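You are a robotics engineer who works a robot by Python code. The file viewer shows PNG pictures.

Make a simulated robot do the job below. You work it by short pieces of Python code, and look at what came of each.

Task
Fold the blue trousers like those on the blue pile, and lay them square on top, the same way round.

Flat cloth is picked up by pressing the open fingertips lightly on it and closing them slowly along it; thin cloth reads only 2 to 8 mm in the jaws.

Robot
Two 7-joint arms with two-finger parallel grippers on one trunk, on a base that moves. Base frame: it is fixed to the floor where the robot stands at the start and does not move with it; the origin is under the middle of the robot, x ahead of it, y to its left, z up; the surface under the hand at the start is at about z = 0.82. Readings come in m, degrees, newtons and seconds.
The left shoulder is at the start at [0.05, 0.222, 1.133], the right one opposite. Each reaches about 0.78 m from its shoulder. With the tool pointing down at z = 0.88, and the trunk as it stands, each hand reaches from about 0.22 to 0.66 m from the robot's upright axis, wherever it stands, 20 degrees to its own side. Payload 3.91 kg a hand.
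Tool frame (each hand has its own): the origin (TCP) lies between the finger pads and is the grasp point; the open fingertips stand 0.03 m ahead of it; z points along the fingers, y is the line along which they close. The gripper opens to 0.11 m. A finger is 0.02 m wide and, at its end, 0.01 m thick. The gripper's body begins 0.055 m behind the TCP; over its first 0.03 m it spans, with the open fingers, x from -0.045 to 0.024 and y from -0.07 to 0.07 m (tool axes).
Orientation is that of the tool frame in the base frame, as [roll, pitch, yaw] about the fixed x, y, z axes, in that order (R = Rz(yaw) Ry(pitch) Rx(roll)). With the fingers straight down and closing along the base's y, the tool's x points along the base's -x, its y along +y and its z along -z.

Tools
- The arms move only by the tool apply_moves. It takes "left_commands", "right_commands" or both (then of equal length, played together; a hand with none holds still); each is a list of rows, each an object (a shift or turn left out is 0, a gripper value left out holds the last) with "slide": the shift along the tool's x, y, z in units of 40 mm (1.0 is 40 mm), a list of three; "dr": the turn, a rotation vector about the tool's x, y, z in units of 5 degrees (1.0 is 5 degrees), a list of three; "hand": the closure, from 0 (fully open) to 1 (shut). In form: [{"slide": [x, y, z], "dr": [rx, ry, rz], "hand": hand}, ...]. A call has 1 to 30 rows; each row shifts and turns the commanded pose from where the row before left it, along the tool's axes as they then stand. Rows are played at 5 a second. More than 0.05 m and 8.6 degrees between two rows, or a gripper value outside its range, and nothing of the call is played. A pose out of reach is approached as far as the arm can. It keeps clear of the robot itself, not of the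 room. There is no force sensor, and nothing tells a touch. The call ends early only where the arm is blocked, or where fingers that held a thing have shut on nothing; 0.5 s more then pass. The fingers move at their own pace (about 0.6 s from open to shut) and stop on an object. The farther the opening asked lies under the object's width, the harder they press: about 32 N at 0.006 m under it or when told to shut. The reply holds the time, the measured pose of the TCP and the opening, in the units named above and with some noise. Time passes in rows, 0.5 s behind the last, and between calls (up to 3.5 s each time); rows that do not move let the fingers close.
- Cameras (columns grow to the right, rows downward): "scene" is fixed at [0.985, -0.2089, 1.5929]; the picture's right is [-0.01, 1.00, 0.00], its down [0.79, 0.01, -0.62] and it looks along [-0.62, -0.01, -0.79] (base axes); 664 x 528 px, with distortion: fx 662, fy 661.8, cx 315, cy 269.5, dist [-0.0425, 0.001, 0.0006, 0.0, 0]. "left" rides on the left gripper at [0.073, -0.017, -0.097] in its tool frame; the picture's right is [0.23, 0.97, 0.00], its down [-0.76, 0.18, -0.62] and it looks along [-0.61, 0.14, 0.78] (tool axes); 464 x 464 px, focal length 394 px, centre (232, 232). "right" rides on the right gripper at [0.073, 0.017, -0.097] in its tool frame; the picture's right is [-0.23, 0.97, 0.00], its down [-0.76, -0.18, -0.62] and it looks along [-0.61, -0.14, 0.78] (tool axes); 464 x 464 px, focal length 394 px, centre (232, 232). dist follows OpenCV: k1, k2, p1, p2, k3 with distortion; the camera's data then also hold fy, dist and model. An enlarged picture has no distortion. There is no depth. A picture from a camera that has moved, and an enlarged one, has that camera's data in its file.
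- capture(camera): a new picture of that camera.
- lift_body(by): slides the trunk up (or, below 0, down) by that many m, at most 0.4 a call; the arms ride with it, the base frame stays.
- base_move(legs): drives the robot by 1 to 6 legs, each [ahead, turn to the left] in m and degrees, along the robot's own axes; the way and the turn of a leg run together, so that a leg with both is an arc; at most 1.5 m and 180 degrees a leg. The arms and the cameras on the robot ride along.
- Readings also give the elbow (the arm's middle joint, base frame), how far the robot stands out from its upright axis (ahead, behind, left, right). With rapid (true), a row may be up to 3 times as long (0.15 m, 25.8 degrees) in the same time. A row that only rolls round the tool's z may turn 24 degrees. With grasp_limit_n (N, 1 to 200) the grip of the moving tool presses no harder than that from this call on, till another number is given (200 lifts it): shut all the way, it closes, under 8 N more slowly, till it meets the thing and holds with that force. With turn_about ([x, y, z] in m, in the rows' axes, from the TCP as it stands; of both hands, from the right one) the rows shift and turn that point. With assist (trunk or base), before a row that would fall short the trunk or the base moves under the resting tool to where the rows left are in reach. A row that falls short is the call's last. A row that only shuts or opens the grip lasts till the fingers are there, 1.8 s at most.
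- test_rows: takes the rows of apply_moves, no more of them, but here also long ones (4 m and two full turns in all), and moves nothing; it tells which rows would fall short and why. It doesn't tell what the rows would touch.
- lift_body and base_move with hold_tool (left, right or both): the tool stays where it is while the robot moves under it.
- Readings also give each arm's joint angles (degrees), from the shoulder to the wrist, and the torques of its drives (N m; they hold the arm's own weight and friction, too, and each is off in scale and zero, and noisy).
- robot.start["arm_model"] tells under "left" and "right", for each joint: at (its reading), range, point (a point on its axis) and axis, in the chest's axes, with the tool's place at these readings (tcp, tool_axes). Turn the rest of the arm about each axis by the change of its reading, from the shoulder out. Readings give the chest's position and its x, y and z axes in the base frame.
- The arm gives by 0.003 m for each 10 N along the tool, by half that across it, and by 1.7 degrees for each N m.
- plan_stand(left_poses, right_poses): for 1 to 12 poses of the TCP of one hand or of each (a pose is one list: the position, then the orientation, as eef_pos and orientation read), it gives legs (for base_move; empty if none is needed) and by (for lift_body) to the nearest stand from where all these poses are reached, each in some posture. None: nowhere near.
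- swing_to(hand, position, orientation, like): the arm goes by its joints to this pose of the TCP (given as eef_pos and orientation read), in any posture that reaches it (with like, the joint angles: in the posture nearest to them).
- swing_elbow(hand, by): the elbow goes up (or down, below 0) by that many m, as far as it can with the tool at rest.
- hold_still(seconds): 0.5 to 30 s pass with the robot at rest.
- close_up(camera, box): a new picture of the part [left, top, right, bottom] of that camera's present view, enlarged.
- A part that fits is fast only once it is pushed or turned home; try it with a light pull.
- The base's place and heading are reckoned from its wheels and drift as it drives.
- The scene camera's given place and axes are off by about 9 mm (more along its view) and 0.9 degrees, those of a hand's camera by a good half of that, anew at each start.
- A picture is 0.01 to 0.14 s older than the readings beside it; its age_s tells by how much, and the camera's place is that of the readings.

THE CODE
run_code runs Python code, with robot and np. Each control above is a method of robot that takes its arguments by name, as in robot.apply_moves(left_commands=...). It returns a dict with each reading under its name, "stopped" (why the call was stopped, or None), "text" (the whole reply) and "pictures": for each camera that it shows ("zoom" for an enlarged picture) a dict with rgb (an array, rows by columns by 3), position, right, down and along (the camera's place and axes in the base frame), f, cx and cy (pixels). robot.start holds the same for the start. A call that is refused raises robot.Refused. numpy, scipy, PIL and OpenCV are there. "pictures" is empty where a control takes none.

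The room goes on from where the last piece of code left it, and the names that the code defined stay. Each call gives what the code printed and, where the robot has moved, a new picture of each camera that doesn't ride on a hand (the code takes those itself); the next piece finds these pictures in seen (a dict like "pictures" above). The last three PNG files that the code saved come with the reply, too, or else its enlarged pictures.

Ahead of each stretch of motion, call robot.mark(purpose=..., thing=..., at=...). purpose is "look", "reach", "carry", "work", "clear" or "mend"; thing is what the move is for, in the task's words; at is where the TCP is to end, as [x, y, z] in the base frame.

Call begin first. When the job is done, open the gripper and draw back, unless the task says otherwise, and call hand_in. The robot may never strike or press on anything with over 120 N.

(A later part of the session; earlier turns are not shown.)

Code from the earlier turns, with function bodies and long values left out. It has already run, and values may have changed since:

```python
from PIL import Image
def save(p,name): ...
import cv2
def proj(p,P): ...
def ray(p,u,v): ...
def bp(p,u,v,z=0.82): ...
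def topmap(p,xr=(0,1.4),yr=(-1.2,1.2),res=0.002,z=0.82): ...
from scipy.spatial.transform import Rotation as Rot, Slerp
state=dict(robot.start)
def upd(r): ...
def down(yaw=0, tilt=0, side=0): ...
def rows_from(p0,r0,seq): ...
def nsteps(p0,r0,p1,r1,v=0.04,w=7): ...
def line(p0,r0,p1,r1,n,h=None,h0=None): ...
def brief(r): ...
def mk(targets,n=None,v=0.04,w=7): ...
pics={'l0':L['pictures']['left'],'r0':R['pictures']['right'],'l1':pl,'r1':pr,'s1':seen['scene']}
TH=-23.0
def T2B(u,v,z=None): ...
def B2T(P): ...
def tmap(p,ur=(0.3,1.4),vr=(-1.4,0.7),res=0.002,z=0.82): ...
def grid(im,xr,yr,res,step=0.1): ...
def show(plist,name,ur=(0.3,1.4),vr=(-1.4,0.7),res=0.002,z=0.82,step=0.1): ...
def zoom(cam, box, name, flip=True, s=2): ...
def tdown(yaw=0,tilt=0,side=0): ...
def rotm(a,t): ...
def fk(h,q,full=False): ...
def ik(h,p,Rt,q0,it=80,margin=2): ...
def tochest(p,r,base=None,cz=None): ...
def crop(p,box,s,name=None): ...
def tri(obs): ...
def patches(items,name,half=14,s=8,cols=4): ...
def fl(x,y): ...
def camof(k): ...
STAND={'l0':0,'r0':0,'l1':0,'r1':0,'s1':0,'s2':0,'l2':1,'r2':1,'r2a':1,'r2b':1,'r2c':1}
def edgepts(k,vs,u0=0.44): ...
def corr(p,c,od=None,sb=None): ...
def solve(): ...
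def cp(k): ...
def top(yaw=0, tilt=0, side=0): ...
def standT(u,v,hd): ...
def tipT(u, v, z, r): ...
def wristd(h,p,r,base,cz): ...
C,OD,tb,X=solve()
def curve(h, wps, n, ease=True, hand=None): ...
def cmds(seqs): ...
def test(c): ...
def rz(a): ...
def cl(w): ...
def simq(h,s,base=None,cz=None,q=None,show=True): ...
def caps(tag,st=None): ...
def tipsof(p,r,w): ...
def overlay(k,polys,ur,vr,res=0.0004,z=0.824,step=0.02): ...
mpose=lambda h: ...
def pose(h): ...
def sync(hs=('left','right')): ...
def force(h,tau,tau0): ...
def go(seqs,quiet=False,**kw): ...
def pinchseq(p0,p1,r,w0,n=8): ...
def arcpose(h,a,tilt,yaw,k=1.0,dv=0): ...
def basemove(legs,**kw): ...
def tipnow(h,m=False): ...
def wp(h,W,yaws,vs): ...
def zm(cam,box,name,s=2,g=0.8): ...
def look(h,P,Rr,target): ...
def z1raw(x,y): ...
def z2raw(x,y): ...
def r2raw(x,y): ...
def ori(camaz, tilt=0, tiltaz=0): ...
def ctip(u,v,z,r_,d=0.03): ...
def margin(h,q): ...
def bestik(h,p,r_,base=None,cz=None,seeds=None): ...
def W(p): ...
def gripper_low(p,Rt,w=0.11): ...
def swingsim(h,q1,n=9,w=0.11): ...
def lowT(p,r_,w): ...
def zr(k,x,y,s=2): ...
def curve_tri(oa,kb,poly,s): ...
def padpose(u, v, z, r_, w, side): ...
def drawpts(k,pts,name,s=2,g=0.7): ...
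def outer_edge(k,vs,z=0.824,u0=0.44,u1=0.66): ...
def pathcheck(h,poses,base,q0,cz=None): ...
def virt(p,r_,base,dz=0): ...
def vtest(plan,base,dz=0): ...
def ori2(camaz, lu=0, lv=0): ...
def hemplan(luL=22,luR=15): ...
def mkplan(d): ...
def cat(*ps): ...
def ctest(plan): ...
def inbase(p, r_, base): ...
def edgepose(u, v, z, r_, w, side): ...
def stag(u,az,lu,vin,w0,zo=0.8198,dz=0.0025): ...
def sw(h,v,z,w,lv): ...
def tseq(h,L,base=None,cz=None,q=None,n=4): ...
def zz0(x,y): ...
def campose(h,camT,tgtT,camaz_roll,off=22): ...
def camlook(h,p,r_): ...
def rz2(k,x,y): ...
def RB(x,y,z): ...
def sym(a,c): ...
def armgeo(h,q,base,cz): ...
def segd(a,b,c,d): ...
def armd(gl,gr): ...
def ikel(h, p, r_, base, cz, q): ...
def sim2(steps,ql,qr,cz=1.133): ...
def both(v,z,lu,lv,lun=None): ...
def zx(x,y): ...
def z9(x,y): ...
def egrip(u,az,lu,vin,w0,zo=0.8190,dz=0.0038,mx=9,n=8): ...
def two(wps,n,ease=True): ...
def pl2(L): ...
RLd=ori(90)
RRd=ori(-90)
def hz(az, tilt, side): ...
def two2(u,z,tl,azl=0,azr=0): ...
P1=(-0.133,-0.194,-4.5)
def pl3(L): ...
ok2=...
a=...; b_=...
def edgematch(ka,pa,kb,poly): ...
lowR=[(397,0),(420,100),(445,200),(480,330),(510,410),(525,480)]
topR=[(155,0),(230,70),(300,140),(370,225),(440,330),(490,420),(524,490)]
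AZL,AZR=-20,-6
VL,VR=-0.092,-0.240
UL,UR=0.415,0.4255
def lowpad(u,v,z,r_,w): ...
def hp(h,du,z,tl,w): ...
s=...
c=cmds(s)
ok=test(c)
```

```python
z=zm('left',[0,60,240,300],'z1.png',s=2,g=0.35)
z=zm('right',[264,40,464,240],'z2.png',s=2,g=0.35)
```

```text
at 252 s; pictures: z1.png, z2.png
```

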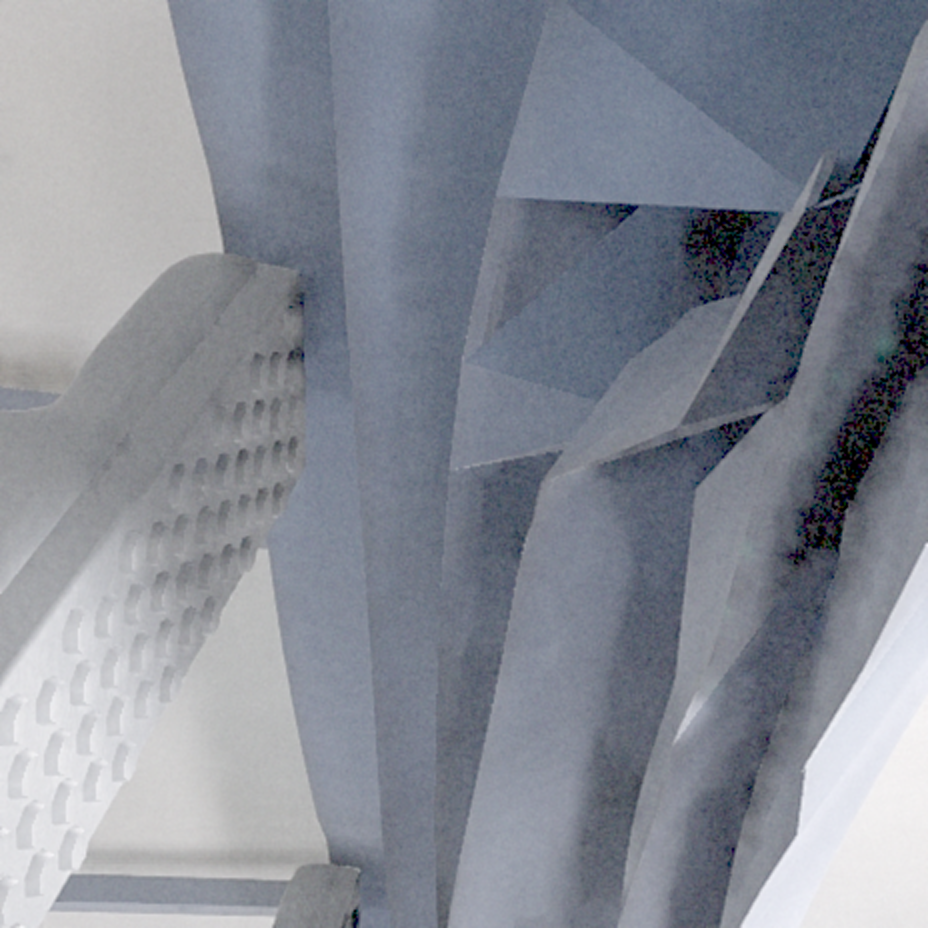

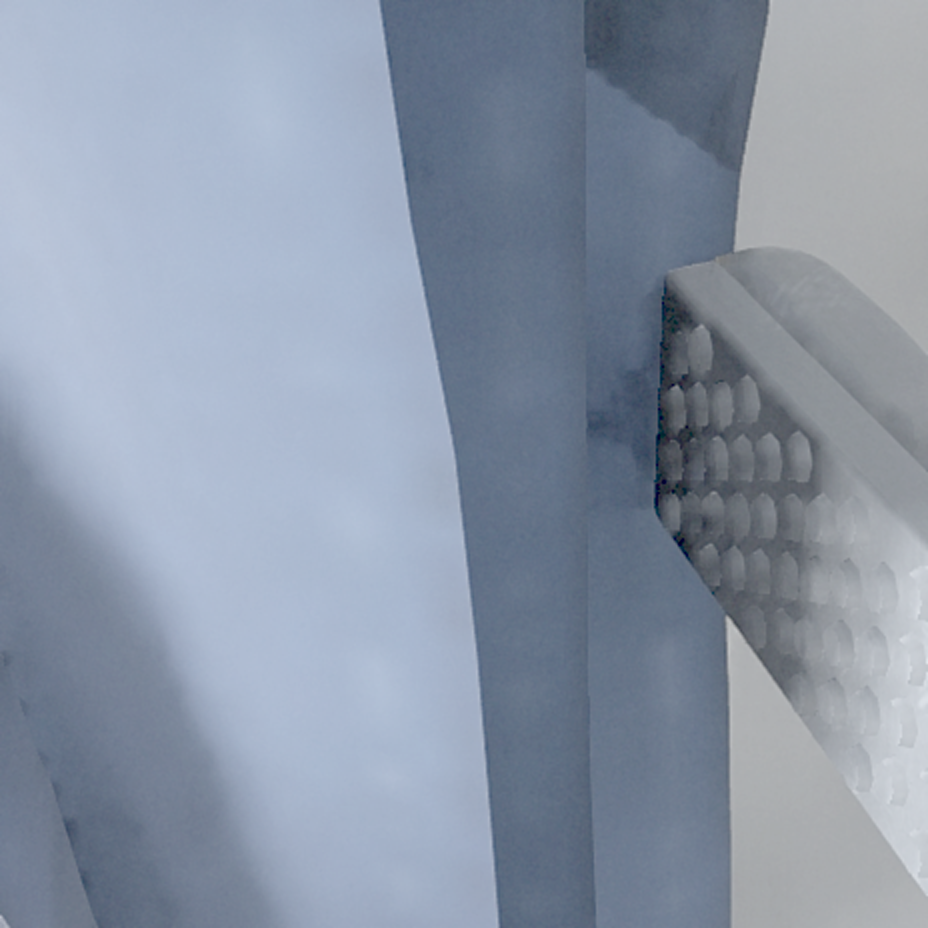

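```python
cam=cp('ly6')
for px in[(527,620),(505,712)]:
    _,x,y=zr('ly6',*px); d=B2T(ray(cam,x,y)); o=B2T(cam['position']); t=(0.432-o[0])/d[0]; print(np.round(o+t*d,3))
s={h:curve(h,[(0.55,*hp(h,-0.006,0.752,-16,0.11)),(1,*hp(h,0.0,0.748,-21,0.11))],6) for h in('left','right')}
c=cmds(s); ok=test(c)
if ok:
    robot.mark(purpose='reach',thing='overhanging edge of the folded blue trousers',at=s['right'][-1][0].tolist())
    r=go(s); print(r['left_joint angles'],r['right_joint angles'])
    caps('y8')
    for k,nm in(('ly8','l.png'),('ry8','r.png')):
        Image.fromarray(cv2.resize(np.clip((pics[k]['rgb']/255.)**0.45*255,0,255).astype(np.uint8),None,fx=2,fy=2,interpolation=cv2.INTER_CUBIC)).save(nm)
```

```text
[ 0.432 -0.349  0.79 ]
[ 0.432 -0.45   0.793]
left_commands 6 max step 0.010 m 2.3 deg
right_commands 6 max step 0.010 m 2.3 deg
every row is in reach
left tcpT [ 0.3704 -0.0762  0.7879] err mm [ 0.3 -0.5 -0.7] ang [-0.   0.3 -0.2] w 0.1099 tau [9.71, 0.88, 4.44, 0.92, -0.23, -0.88, -0.05]
right tcpT [ 0.3781 -0.2348  0.7876] err mm [ 0.1  0.2 -1. ] ang [-0.   0.1  0.2] w 0.1099 tau [10.06, -3.08, 3.65, 0.54, -0.53, -0.88, -0.13]
[45.9, 31.4, -111.1, 71.9, -79.7, -82.1, 60.0] [48.2, -4.9, -121.9, 46.5, -46.4, -93.7, 47.2]
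at 254 s; pictures: scene, l.png, r.png
```

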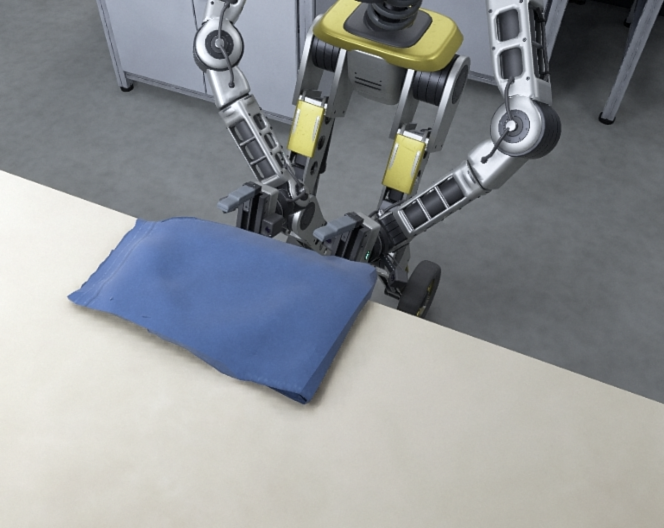

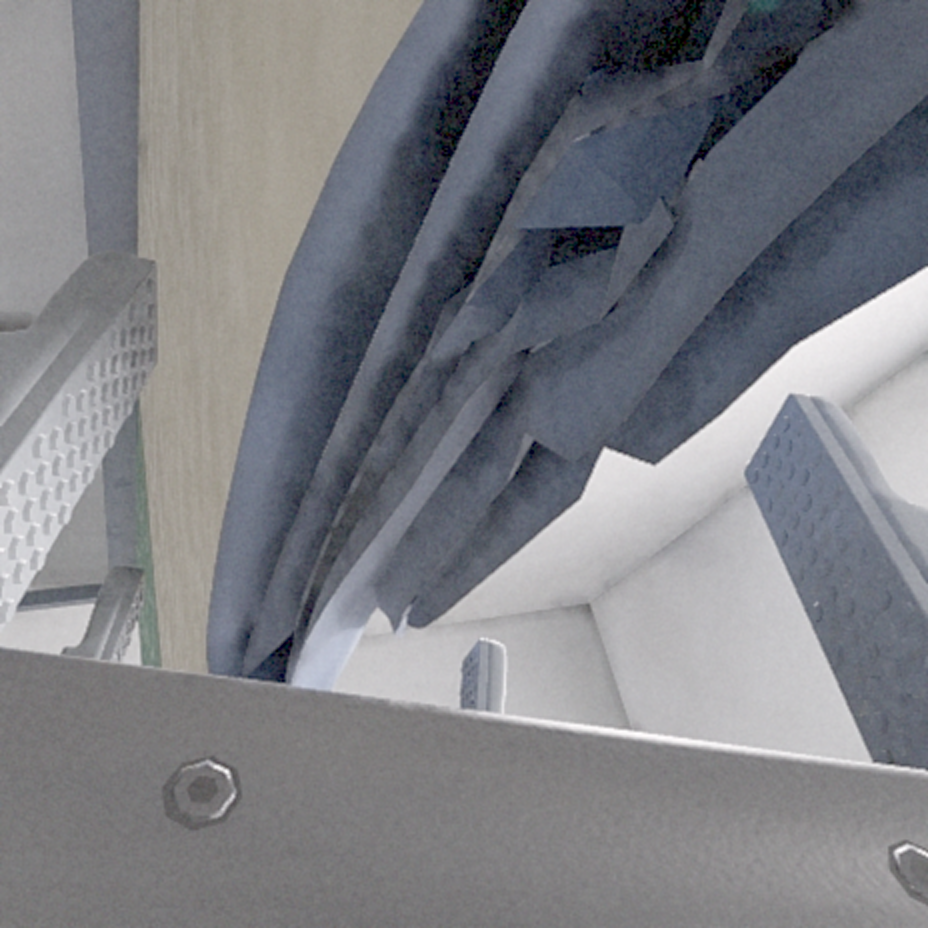

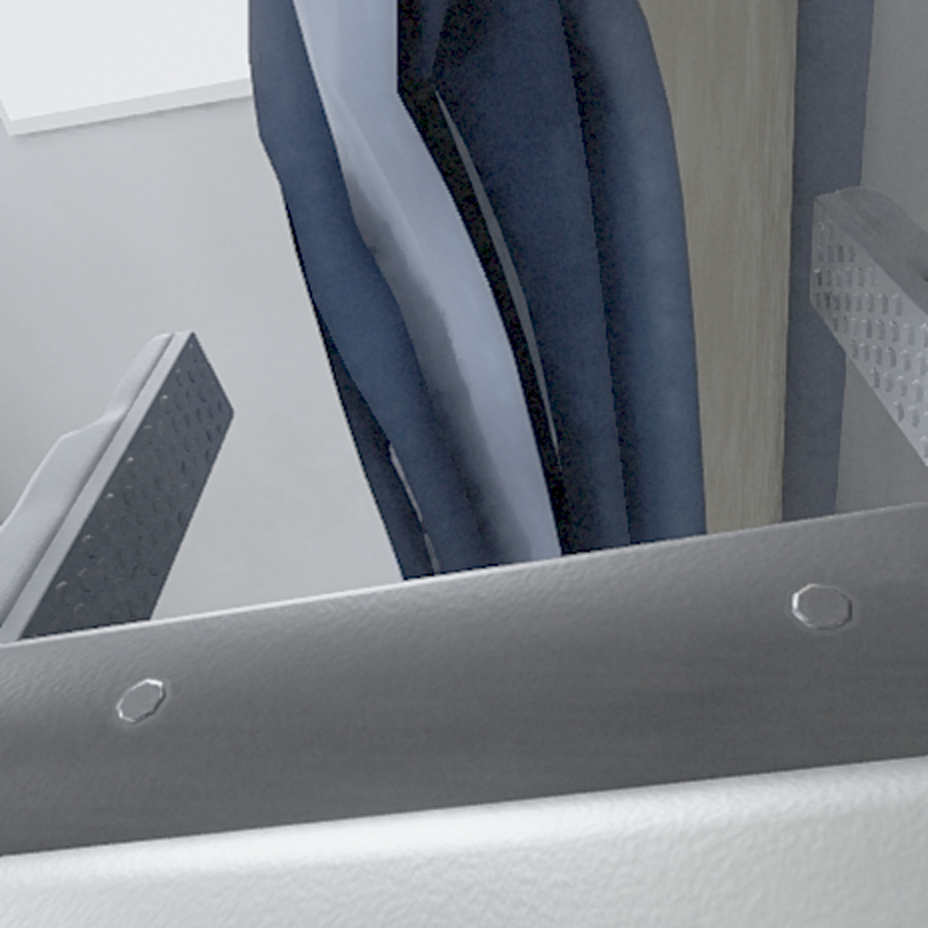

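```python
prof=[(-0.002,0.757,-21,0.108),(-0.004,0.769,-21,0.10),(-0.005,0.782,-21,0.092),(-0.006,0.794,-20,0.084),(-0.006,0.804,-17,0.075),(-0.006,0.811,-13,0.066),(-0.005,0.816,-9,0.057),(-0.003,0.820,-5,0.048),(-0.001,0.822,-2,0.039),(0,0.8225,0,0.030),(0,0.8225,0,0.022),(0,0.8225,0,0.016)]
s={h:[(*hp(h,du,z_,tl,w),cl(w)) for du,z_,tl,w in prof]+[(*hp(h,0,0.8225,0,0.013),1.0)]*3 for h in('left','right')}
c=cmds(s); ok=test(c)
if ok:
    robot.mark(purpose='reach',thing='overhanging edge of the folded blue trousers',at=s['right'][-1][0].tolist())
    r=go(s); print(r['left_joint angles'],r['right_joint angles'])
    caps('y9')
    for k,nm in(('ly9','l.png'),('ry9','r.png')):
        Image.fromarray(cv2.resize(np.clip((pics[k]['rgb']/255.)**0.5*255,0,255).astype(np.uint8),None,fx=2,fy=2,interpolation=cv2.INTER_CUBIC)).save(nm)
    pics['sy9']=robot.capture(camera='scene')['pictures']['scene']; STAND['sy9']=0
    show([cp('sy9')],'s.png',ur=(0.25,0.75),vr=(-0.45,0.25),res=0.0008,z=0.835,step=0.05)
```

```text
left_commands 15 max step 0.009 m 4.0 deg
right_commands 15 max step 0.009 m 4.0 deg
every row is in reach
left tcpT [ 0.3858 -0.0817  0.8292] err mm [-1.  -0.   0.2] ang [-0.1 -0.  -0.2] w 0.0107 tau [10.04, 1.87, 4.84, 0.19, 0.06, -0.68, 0.03]
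right tcpT [ 0.3937 -0.236   0.8295] err mm [-1.9  0.8  0.5] ang [-0.2 -0.1 -0.1] w 0.0111 tau [10.23, -0.53, 5.99, -0.7, -0.12, -0.14, -0.1]
[56.9, 43.6, -109.3, 97.7, -57.9, -61.6, 40.9] [60.1, 6.6, -113.3, 77.7, -29.3, -86.6, 29.5]
at 257 s; pictures: scene, l.png, r.png, s.png
```

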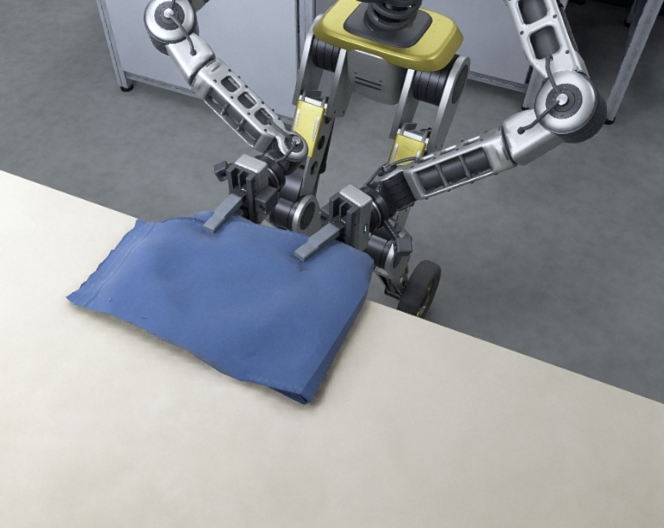

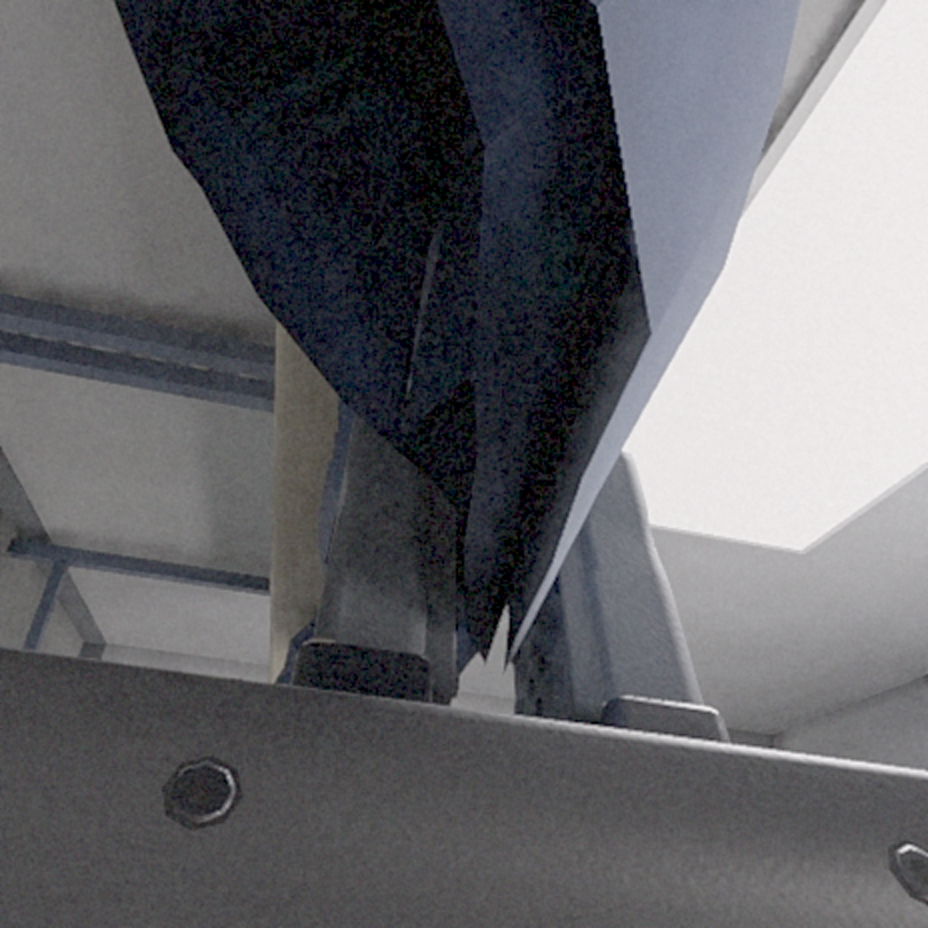

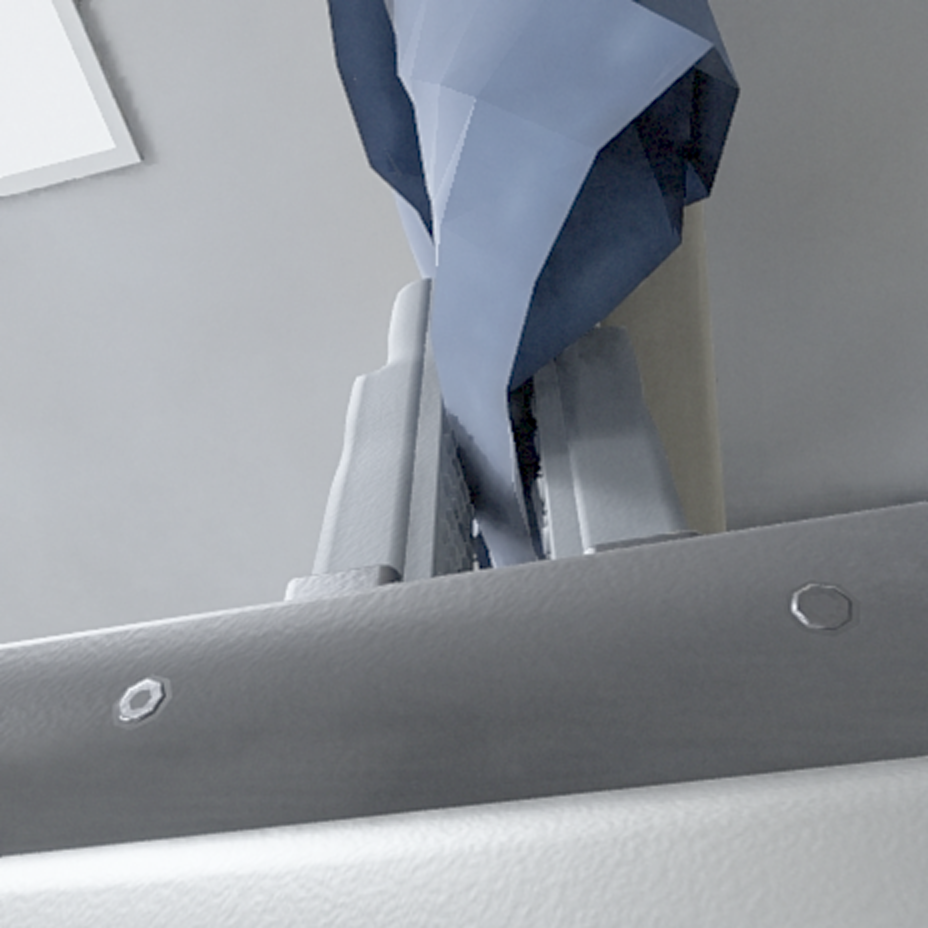

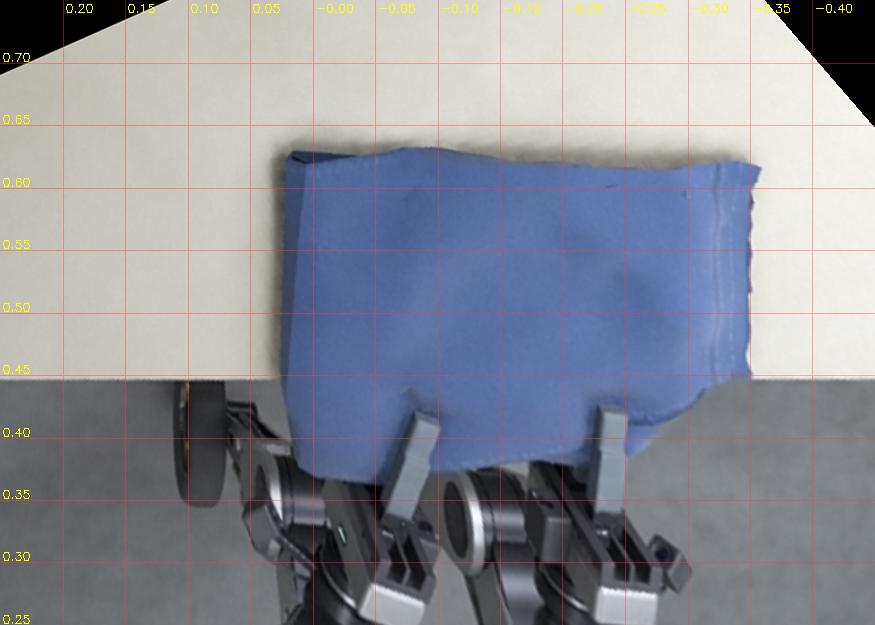

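```python
def tipc(h,m=False):
    p,r_=(mpose(h) if m else pose(h)); return B2T(p+r_.apply([0,0,0.03]))
TL,TR=tipc('left'),tipc('right'); print(TL,TR)
GC=(TL[:2]+TR[:2])/2; PKC=np.array([0.492,-0.1645]); print('grip centre rel packet centre',GC-PKC)
def r2(a): a=np.radians(a); return np.array([[np.cos(a),-np.sin(a)],[np.sin(a),np.cos(a)]])
def pk(u,v,z,rot,tl):
    # grip centre at (u,v,z), packet turned by rot, hands pitched down by tl about the line of the grips
    out={}
    for h,T,az,sd in(('left',TL,AZL,1),('right',TR,AZR,-1)):
        q=np.array([u,v])+r2(rot)@(T[:2]-GC)
        R_=rz(rot)*Rot.from_rotvec(np.radians(tl)*T2B(0,1,0))*hz(az,0,sd)
        d=(T[0]-GC[0]); q=q+r2(rot)@np.array([d*(np.cos(np.radians(tl))-1),0]); zz=z-d*np.sin(np.radians(tl))
        out[h]=(ctip(*q,zz,R_),R_)
    return out
def plk(L): 
    P=[pk(*x) for x in L]; return {h:[p[h] for p in P] for h in('left','right')}
def simk(L,st,ql,qr,cz=1.133):
    b=standT(*st)
    for x in L:
        P=pk(*x); ql,el,_=ik('left',*tochest(*P['left'],b,cz),ql); qr,er,_=ik('right',*tochest(*P['right'],b,cz),qr)
        print(x,'L',np.round(ql).astype(int),'%.3f wd%.2f'%(el,wristd('left',*P['left'],b,cz)),'R',np.round(qr).astype(int),'%.3f wd%.2f'%(er,wristd('right',*P['right'],b,cz)),'d %.3f'%armd(armgeo('left',ql,b,cz),armgeo('right',qr,b,cz)))
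    return ql,qr
b=state['robot x, y, heading']; NOW=(*B2T(b[:2]),b[2]-TH)
LIFT=[(0.425,GC[1],0.87,0,8),(0.45,GC[1],0.97,0,25),(0.47,GC[1],1.06,2,40),(0.47,-0.24,1.11,30,48)]
ql,qr=simk(LIFT,NOW,state['left_joint angles'],state['right_joint angles']); ctest(plk(LIFT))
LAY=[(0.6985,-0.86,1.11,90,48),(0.6985,-0.775,1.08,90,42),(0.6985,-0.83,1.02,90,40),(0.6985,-0.90,0.94,90,36),(0.6985,-0.954,0.875,90,32),(0.6985,-1.04,0.88,90,32)]
for PS in[(0.30,-1.35,55),(0.31,-1.36,60),(0.30,-1.33,50)]:
    print(PS); simk(LAY,PS,ql,qr)
    pl_=plk(LIFT); pv=plk(LAY)
    ctest({h:pl_[h]+[virt(p,r_,standT(*PS)) for p,r_ in pv[h]] for h in pl_})
```

```text
[ 0.415 -0.092  0.829] [ 0.4255 -0.24    0.829 ]
grip centre rel packet centre [-0.07175 -0.0015 ]
(0.425, np.float64(-0.16600000000000004), 0.87, 0, 8) L [  65   49 -107  110  -41  -55   30] 0.000 wd0.37 R [  66   11 -108   90  -18  -86   19] 0.000 wd0.44 d 0.170
(0.45, np.float64(-0.16600000000000004), 0.97, 0, 25) L [  92   54 -107  118   12  -45    6] 0.000 wd0.34 R [ 80  14 -92  97  15 -84  -1] 0.000 wd0.42 d 0.170
(0.47, np.float64(-0.16600000000000004), 1.06, 2, 40) L [ 115   48 -110  107   65  -46  -19] 0.000 wd0.38 R [ 92  11 -81  84  43 -85 -22] 0.000 wd0.46 d 0.170
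(0.47, -0.24, 1.11, 30, 48) L [ 121   21 -103   96   73  -78   14] 0.000 wd0.42 R [ 96  22 -72  72  72 -72 -72] 0.000 wd0.50 d 0.170
every row is in reach
(0.3, -1.35, 55)
(0.6985, -0.86, 1.11, 90, 48) L [ 119   11 -103   84   74  -78   13] 0.000 wd0.46 R [ 95  25 -71  66  75 -70 -82] 0.000 wd0.51 d 0.170
(0.6985, -0.775, 1.08, 90, 42) L [ 114   13 -109   78   65  -69    8] 0.000 wd0.48 R [ 93   9 -70  40  74 -57 -92] 0.000 wd0.56 d 0.170
(0.6985, -0.83, 1.02, 90, 40) L [ 111   10 -113   89   57  -73   24] 0.000 wd0.45 R [ 83  26 -73  70  66 -52 -77] 0.000 wd0.50 d 0.170
(0.6985, -0.9, 0.94, 90, 36) L [ 104    1 -118   96   47  -81   42] 0.000 wd0.42 R [ 71  42 -75  91  52 -42 -65] 0.000 wd0.44 d 0.170
(0.6985, -0.954, 0.875, 90, 32) L [  96  -10 -124   93   41  -88   52] 0.000 wd0.43 R [ 58  51 -75  99  36 -31 -55] 0.000 wd0.41 d 0.170
(0.6985, -1.04, 0.88, 90, 32) L [  94  -20 -120   94   45  -99   56] 0.000 wd0.43 R [ 51  67 -72 114  32 -28 -50] 0.000 wd0.35 d 0.170
every row is in reach
(0.31, -1.36, 60)
(0.6985, -0.86, 1.11, 90, 48) L [ 118    7 -101   80   74  -75    9] 0.000 wd0.47 R [ 95  31 -71  72  73 -72 -78] 0.000 wd0.50 d 0.170
(0.6985, -0.775, 1.08, 90, 42) L [ 112    8 -107   72   66  -66    4] 0.000 wd0.50 R [ 92  17 -71  49  71 -58 -86] 0.000 wd0.55 d 0.170
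(0.6985, -0.83, 1.02, 90, 40) L [ 110    6 -112   85   57  -69   21] 0.000 wd0.46 R [ 83  33 -73  75  63 -53 -72] 0.000 wd0.49 d 0.170
(0.6985, -0.9, 0.94, 90, 36) L [ 104   -2 -118   93   46  -78   40] 0.000 wd0.43 R [ 70  48 -75  95  49 -43 -59] 0.000 wd0.42 d 0.170
(0.6985, -0.954, 0.875, 90, 32) L [  96  -12 -124   91   40  -85   50] 0.000 wd0.44 R [ 56  56 -74 103  30 -32 -47] 0.000 wd0.39 d 0.170
(0.6985, -1.04, 0.88, 90, 32) L [  93  -21 -119   93   42  -97   53] 0.000 wd0.43 R [ 48  72 -71 118  24 -29 -40] 0.000 wd0.33 d 0.170
every row is in reach
(0.3, -1.33, 50)
(0.6985, -0.86, 1.11, 90, 48) L [ 121   16 -104   92   74  -82   19] 0.000 wd0.44 R [ 95  20 -71  65  76 -70 -83] 0.000 wd0.52 d 0.170
(0.6985, -0.775, 1.08, 90, 42) L [ 116   20 -110   87   64  -73   14] 0.000 wd0.45 R [ 93   4 -70  39  75 -56 -94] 0.000 wd0.57 d 0.170
(0.6985, -0.83, 1.02, 90, 40) L [ 113   16 -113   97   56  -77   29] 0.000 wd0.42 R [ 84  22 -74  69  67 -52 -79] 0.000 wd0.51 d 0.170
(0.6985, -0.9, 0.94, 90, 36) L [ 105    5 -119  102   48  -86   47] 0.000 wd0.40 R [ 71  37 -76  90  54 -42 -67] 0.000 wd0.44 d 0.170
(0.6985, -0.954, 0.875, 90, 32) L [  96   -7 -124   98   43  -93   57] 0.000 wd0.41 R [ 59  47 -75  98  39 -31 -59] 0.000 wd0.41 d 0.170
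(0.6985, -1.04, 0.88, 90, 32) L [  93  -18 -120   97   47 -104   60] 0.000 wd0.42 R [ 53  63 -74 113  36 -28 -56] 0.000 wd0.36 d 0.170
every row is in reach
at 257 s; pictures: scene
```

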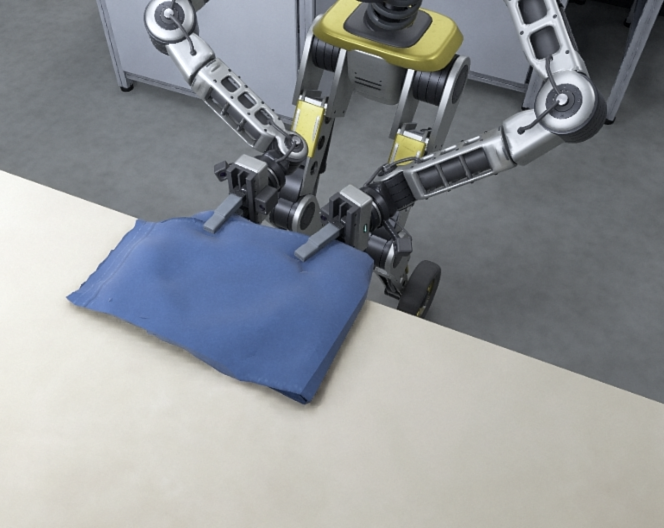

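```python
def curk(wps,n,ease=True):
    P=[(w[0],pk(*w[1:])) for w in wps]
    return {h:curve(h,[(t,*p[h]) for t,p in P],n,ease) for h in('left','right')}
s=curk([(0.35,0.425,GC[1],0.87,0,8),(1,0.462,GC[1],0.97,0,26)],12)
c=cmds(s)
if test(c):
    robot.mark(purpose='carry',thing='folded blue trousers',at=T2B(0.772,-0.975,0.89).tolist())
    r=go(s); print(r['left_joint angles'],r['right_joint angles'])
    caps('z0')
    z=zm('scene',[30,100,430,420],'z1.png',s=1.6,g=0.7)
```

```text
left_commands 12 max step 0.018 m 2.9 deg
right_commands 12 max step 0.017 m 2.9 deg
every row is in reach
left tcpT [ 0.4328 -0.082   0.9837] err mm [ 0.8 -0.3 -1. ] ang [-0.1  0.   0. ] w 0.0105 tau [12.76, -0.48, 7.36, -1.0, -0.62, -0.25, 0.03]
right tcpT [ 0.4404 -0.2367  0.9794] err mm [ 0.5  0.1 -1.4] ang [0.  0.2 0.1] w 0.0108 tau [13.41, -0.13, 9.22, -0.31, -1.29, -0.29, -0.17]
[93.3, 52.0, -108.3, 113.9, 15.1, -42.9, 5.8] [80.2, 13.1, -91.5, 92.6, 16.1, -81.3, -3.5]
at 261 s; pictures: scene, l.png, r.png, z1.png
```

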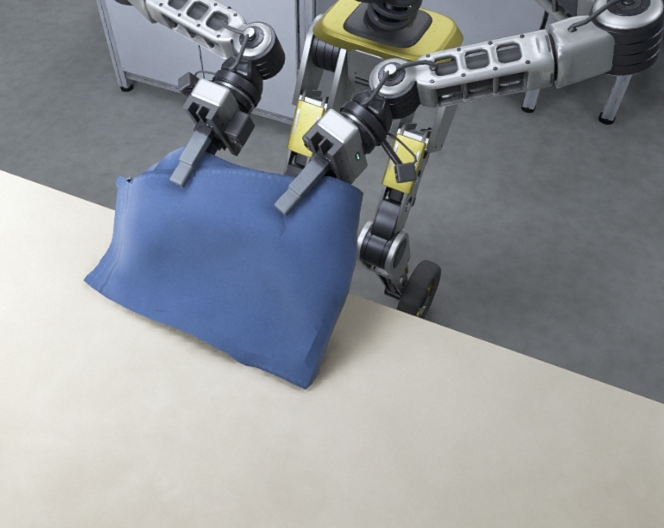

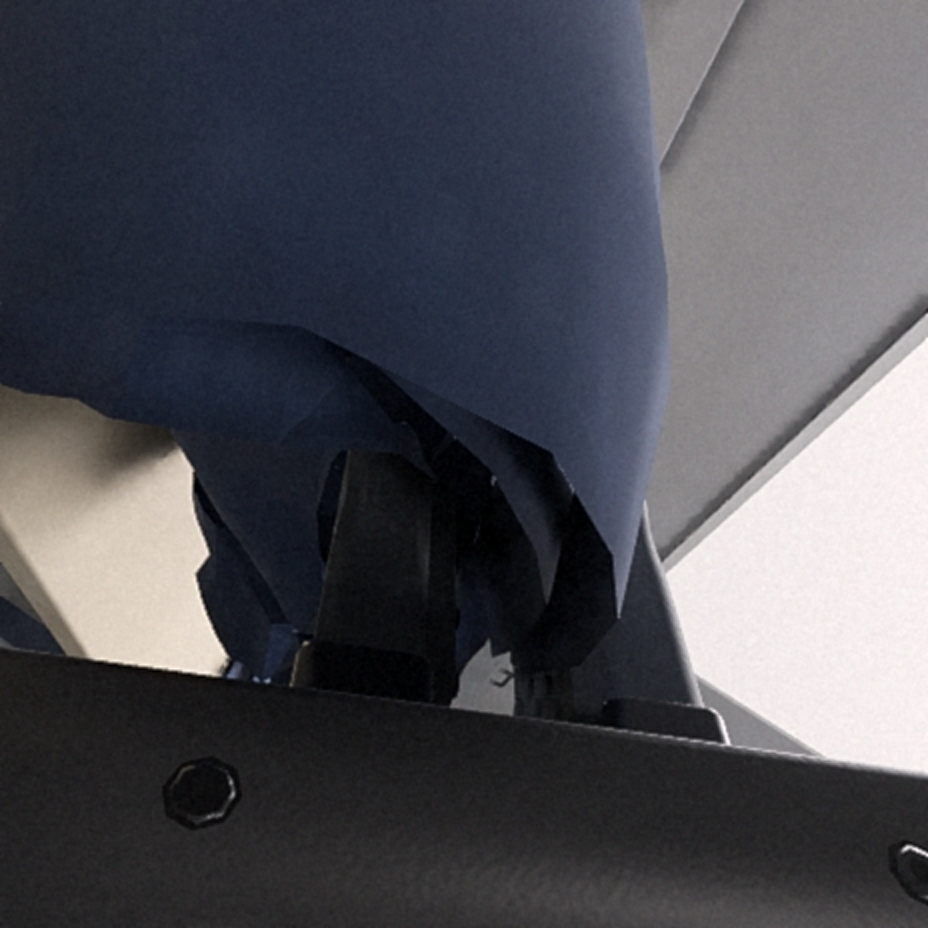

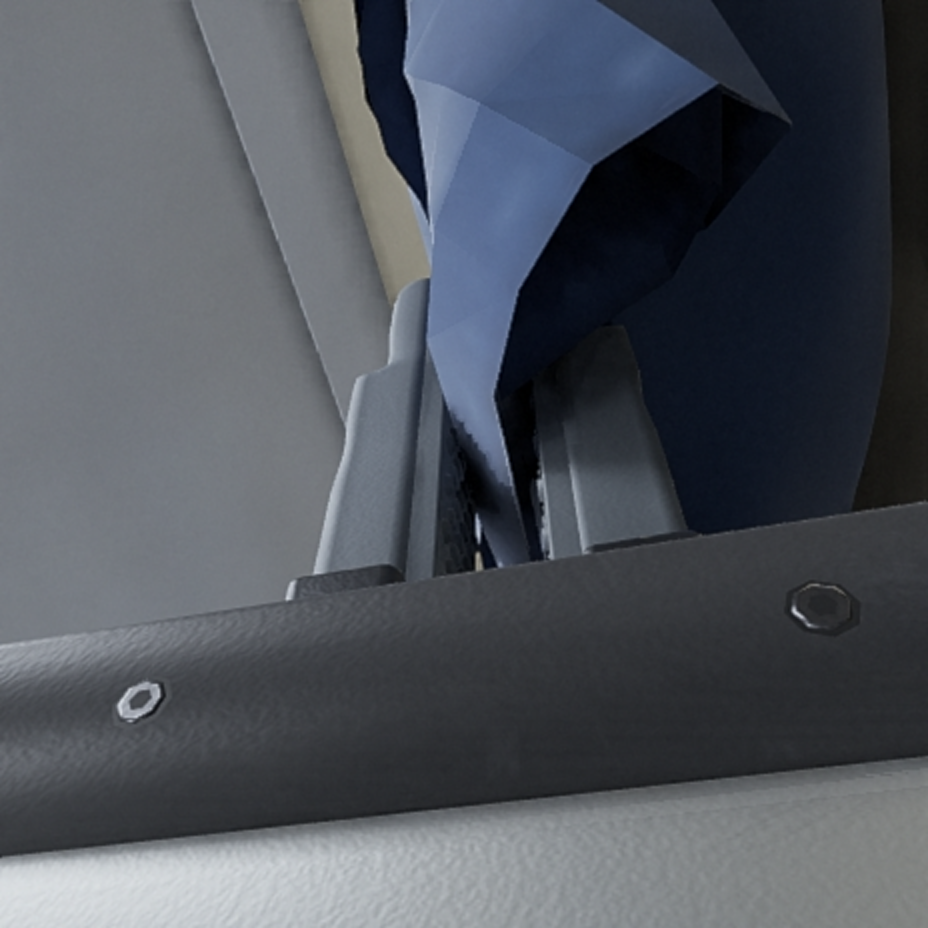

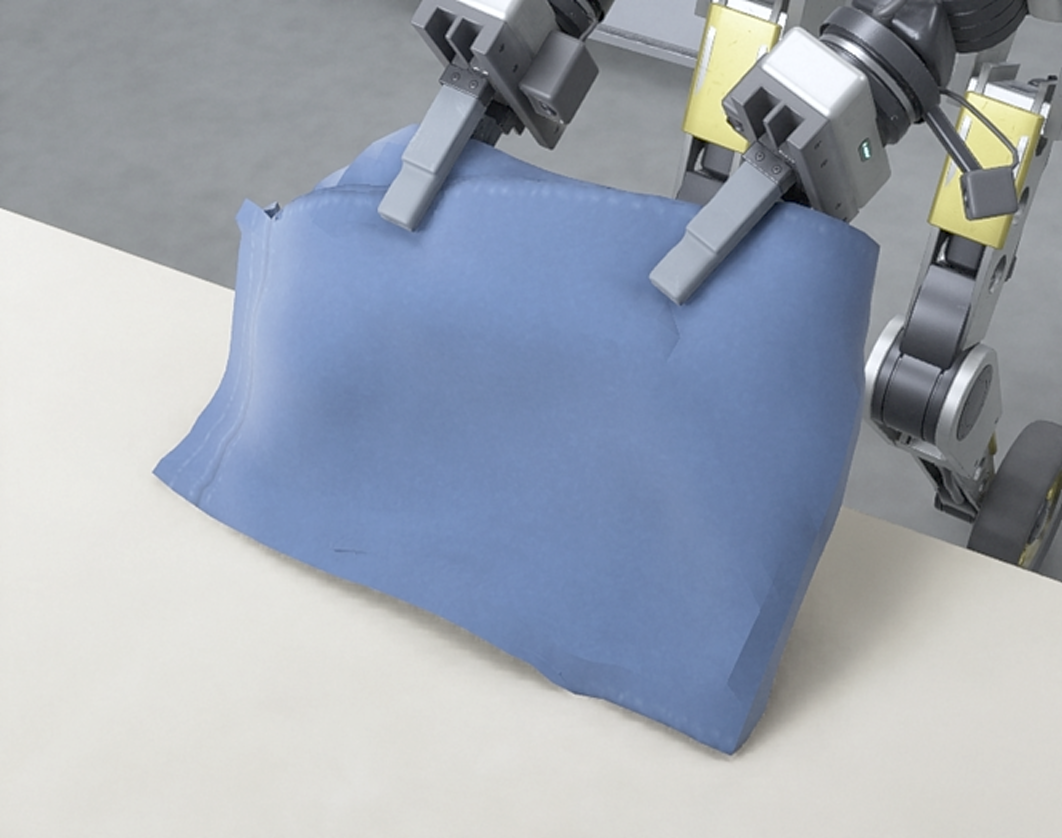

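```python
s=curk([(0.42,0.485,GC[1],1.06,2,48),(1,0.45,-0.235,1.11,30,60)],18)
c=cmds(s)
if test(c):
    r=go(s); print(r['left_joint angles'],r['right_joint angles'])
    caps('z1')
    z=zm('scene',[0,0,420,330],'z1.png',s=1.6,g=0.7)
```

```text
left_commands 18 max step 0.015 m 3.6 deg
right_commands 18 max step 0.015 m 3.6 deg
every row is in reach
left tcpT [ 0.3945 -0.1708  1.1387] err mm [ 1.1 -0.4 -0.3] ang [0.2 0.2 0. ] w 0.0104 tau [13.11, 0.43, 6.04, -4.53, -0.42, -0.06, 0.08]
right tcpT [ 0.4762 -0.3024  1.1308] err mm [ 1.4  0.1 -0.5] ang [0.3 0.1 0. ] w 0.0103 tau [14.19, 1.56, 6.64, 0.23, -0.84, 0.76, -0.1]
[128.7, 22.1, -109.9, 92.9, 92.8, -70.5, 9.1] [97.3, 14.1, -67.6, 61.1, 72.4, -86.4, -77.9]
at 266 s; pictures: scene, l.png, r.png, z1.png
```

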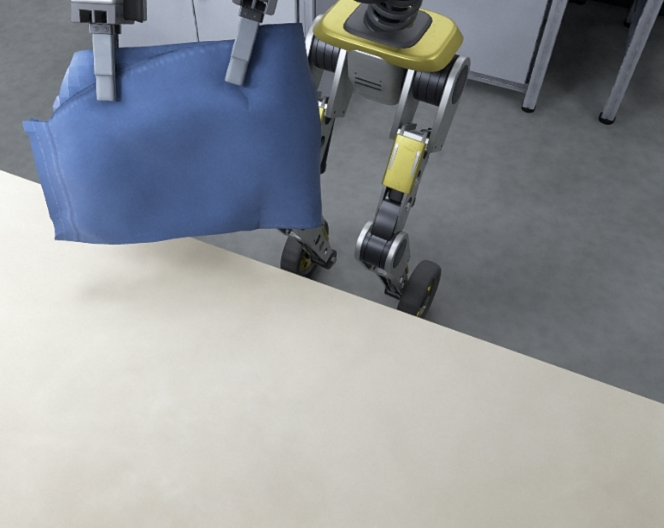

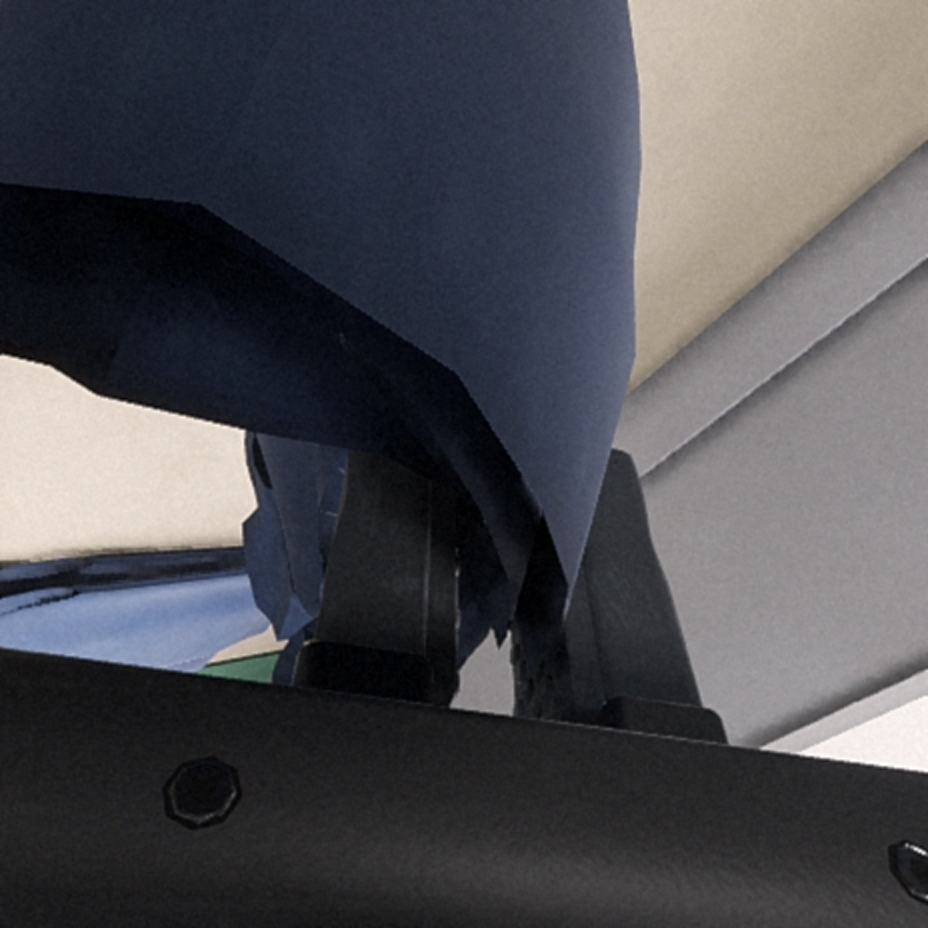

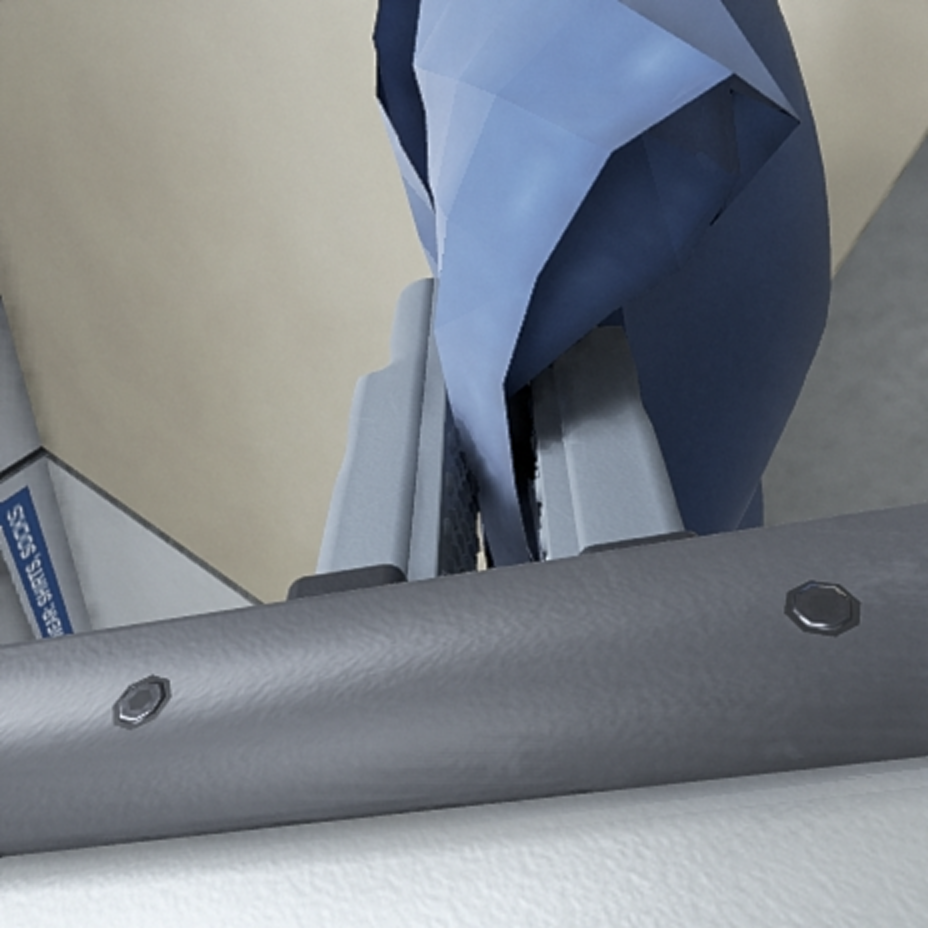

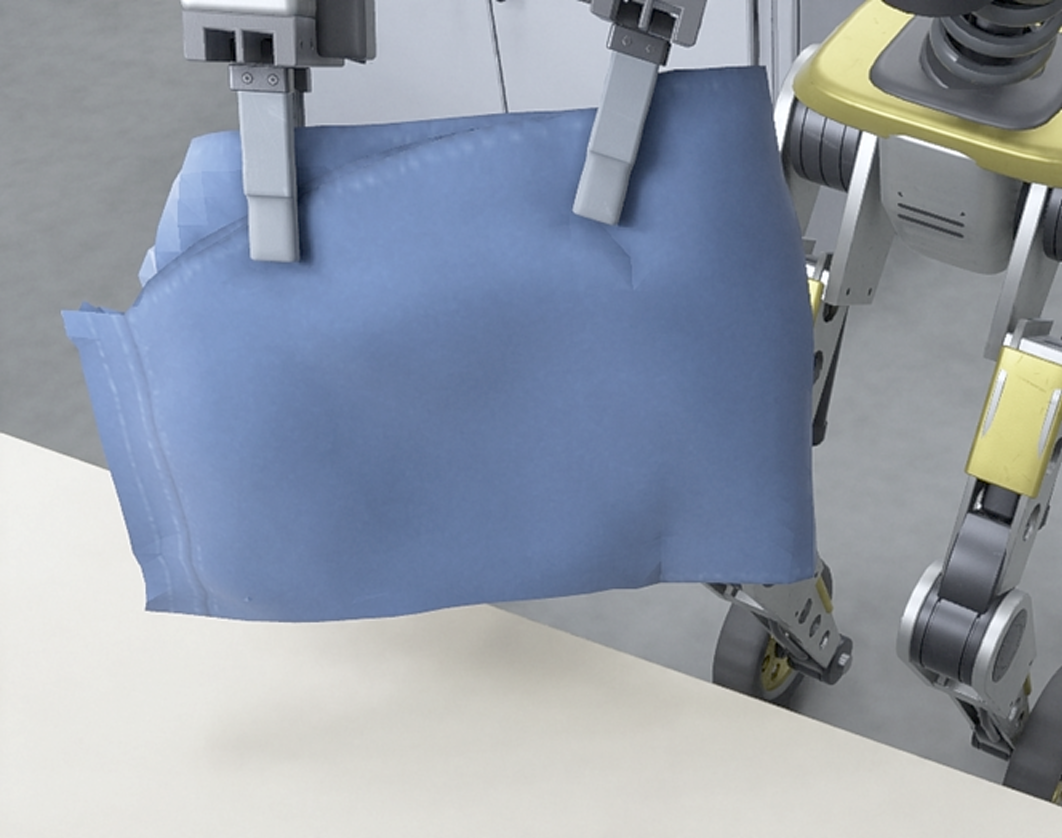

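```python
z=robot.close_up(camera='scene',box=[0,0,420,330])['pictures']['zoom']; zc=corr(z,C[camof('sx9')]); print(z['rgb'].shape)
tl_,tr_=tipc('left',True),tipc('right',True); g=(tl_+tr_)/2
ex=np.r_[r2(30)@[1,0],0]; ey=np.r_[r2(30)@[0,1],0]
def rel(P): d=P-g; return np.round([d@ex,d@ey,d[2]],3)
print('tips px',[np.round((proj(zc,T2B(*t))[0]+.5)*1.6) for t in(tl_,tr_)])
def along(px):
    d=B2T(ray(zc,(px[0]+.5)/1.6-.5,(px[1]+.5)/1.6-.5)); o=B2T(zc['position']); return o,d
for nm,px,ref,dist in [('bottom mid',(450,605),g,0.2),('bottom waistband',(146,610),tr_,0.222),('bottom fold',(813,577),tl_,0.238),('top fold',(766,66),tl_,0.13),('top waistband',(62,311),tr_,0.112)]:
    o,d=along(px); oc=o-ref; B_=oc@d; D=B_**2-(oc@oc-dist**2)
    print(nm,[rel(o+t*d) for t in(-B_-np.sqrt(max(D,0)),-B_+np.sqrt(max(D,0)))])
LAY=[(0.6985,-0.86,1.11,90,60),(0.6985,-0.765,1.075,90,58),(0.6985,-0.83,1.01,90,52),(0.6985,-0.90,0.935,90,42),(0.6985,-0.954,0.875,90,32),(0.6985,-1.04,0.88,90,32)]
for PS in[(0.32,-1.32,58),(0.34,-1.33,62)]:
    print(PS); simk(LAY,PS,state['left_joint angles'],state['right_joint angles']); vtest(plk(LAY),standT(*PS))
```

```text
(524, 664, 3)
tips px [array([594., 211.]), array([279., 254.])]
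bottom mid [array([ 0.195,  0.005, -0.046]), array([ 0.064, -0.022, -0.188])]
bottom waistband [array([ 0.223, -0.103, -0.005]), array([ 0.048, -0.184, -0.192])]
bottom fold [array([ 0.22 ,  0.154, -0.018]), array([ 0.048,  0.174, -0.205])]
top fold [array([0.04 , 0.153, 0.099]), array([-0.096,  0.164,  0.019])]
top waistband [array([ 0.08 , -0.148,  0.029]), array([-0.001, -0.182, -0.032])]
(0.32, -1.32, 58)
(0.6985, -0.86, 1.11, 90, 60) L [ 126    9 -108   83   94  -71   10] 0.000 wd0.47 R [ 96  26 -66  69  74 -88 -80] 0.000 wd0.51 d 0.170
(0.6985, -0.765, 1.075, 90, 58) L [ 119   11 -112   72   90  -64   -1] 0.000 wd0.50 R [ 96   6 -68  33  71 -75 -95] 0.000 wd0.57 d 0.170
(0.6985, -0.83, 1.01, 90, 52) L [ 120    8 -119   90   75  -61   24] 0.000 wd0.44 R [ 83  30 -69  76  65 -69 -75] 0.000 wd0.49 d 0.170
(0.6985, -0.9, 0.935, 90, 42) L [ 116   -6 -125  100   59  -70   51] 0.000 wd0.41 R [ 67  48 -69 101  52 -53 -63] 0.000 wd0.40 d 0.170
(0.6985, -0.954, 0.875, 90, 32) L [ 106  -21 -131   97   52  -83   64] 0.000 wd0.42 R [ 48  59 -67 110  29 -34 -48] 0.000 wd0.37 d 0.170
(0.6985, -1.04, 0.88, 90, 32) L [  86  -21 -115   96   38 -108   53] 0.000 wd0.42 R [ 38  76 -64 124  21 -28 -39] 0.000 wd0.31 d 0.170
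every row is in reach
(0.34, -1.33, 62)
(0.6985, -0.86, 1.11, 90, 60) L [ 126    8 -107   82   94  -69    7] 0.000 wd0.47 R [ 95  30 -66  74  73 -89 -75] 0.000 wd0.49 d 0.170
(0.6985, -0.765, 1.075, 90, 58) L [ 118    9 -110   70   91  -63   -5] 0.000 wd0.50 R [ 95  12 -68  43  69 -77 -87] 0.000 wd0.56 d 0.170
(0.6985, -0.83, 1.01, 90, 52) L [ 119    7 -118   90   75  -60   22] 0.000 wd0.44 R [ 82  34 -69  81  64 -71 -70] 0.000 wd0.47 d 0.170
(0.6985, -0.9, 0.935, 90, 42) L [ 116   -6 -125  100   57  -68   50] 0.000 wd0.41 R [ 66  52 -70 106  48 -54 -56] 0.000 wd0.39 d 0.170
(0.6985, -0.954, 0.875, 90, 32) L [ 106  -21 -131   99   49  -82   63] 0.000 wd0.41 R [ 47  62 -68 115  22 -37 -39] 0.000 wd0.35 d 0.170
(0.6985, -1.04, 0.88, 90, 32) L [  87  -21 -116   99   37 -106   53] 0.000 wd0.41 R [ 37  79 -65 129  11 -31 -28] 0.000 wd0.29 d 0.170
every row is in reach
at 266 s; pictures: scene, 451_zoom.png
```

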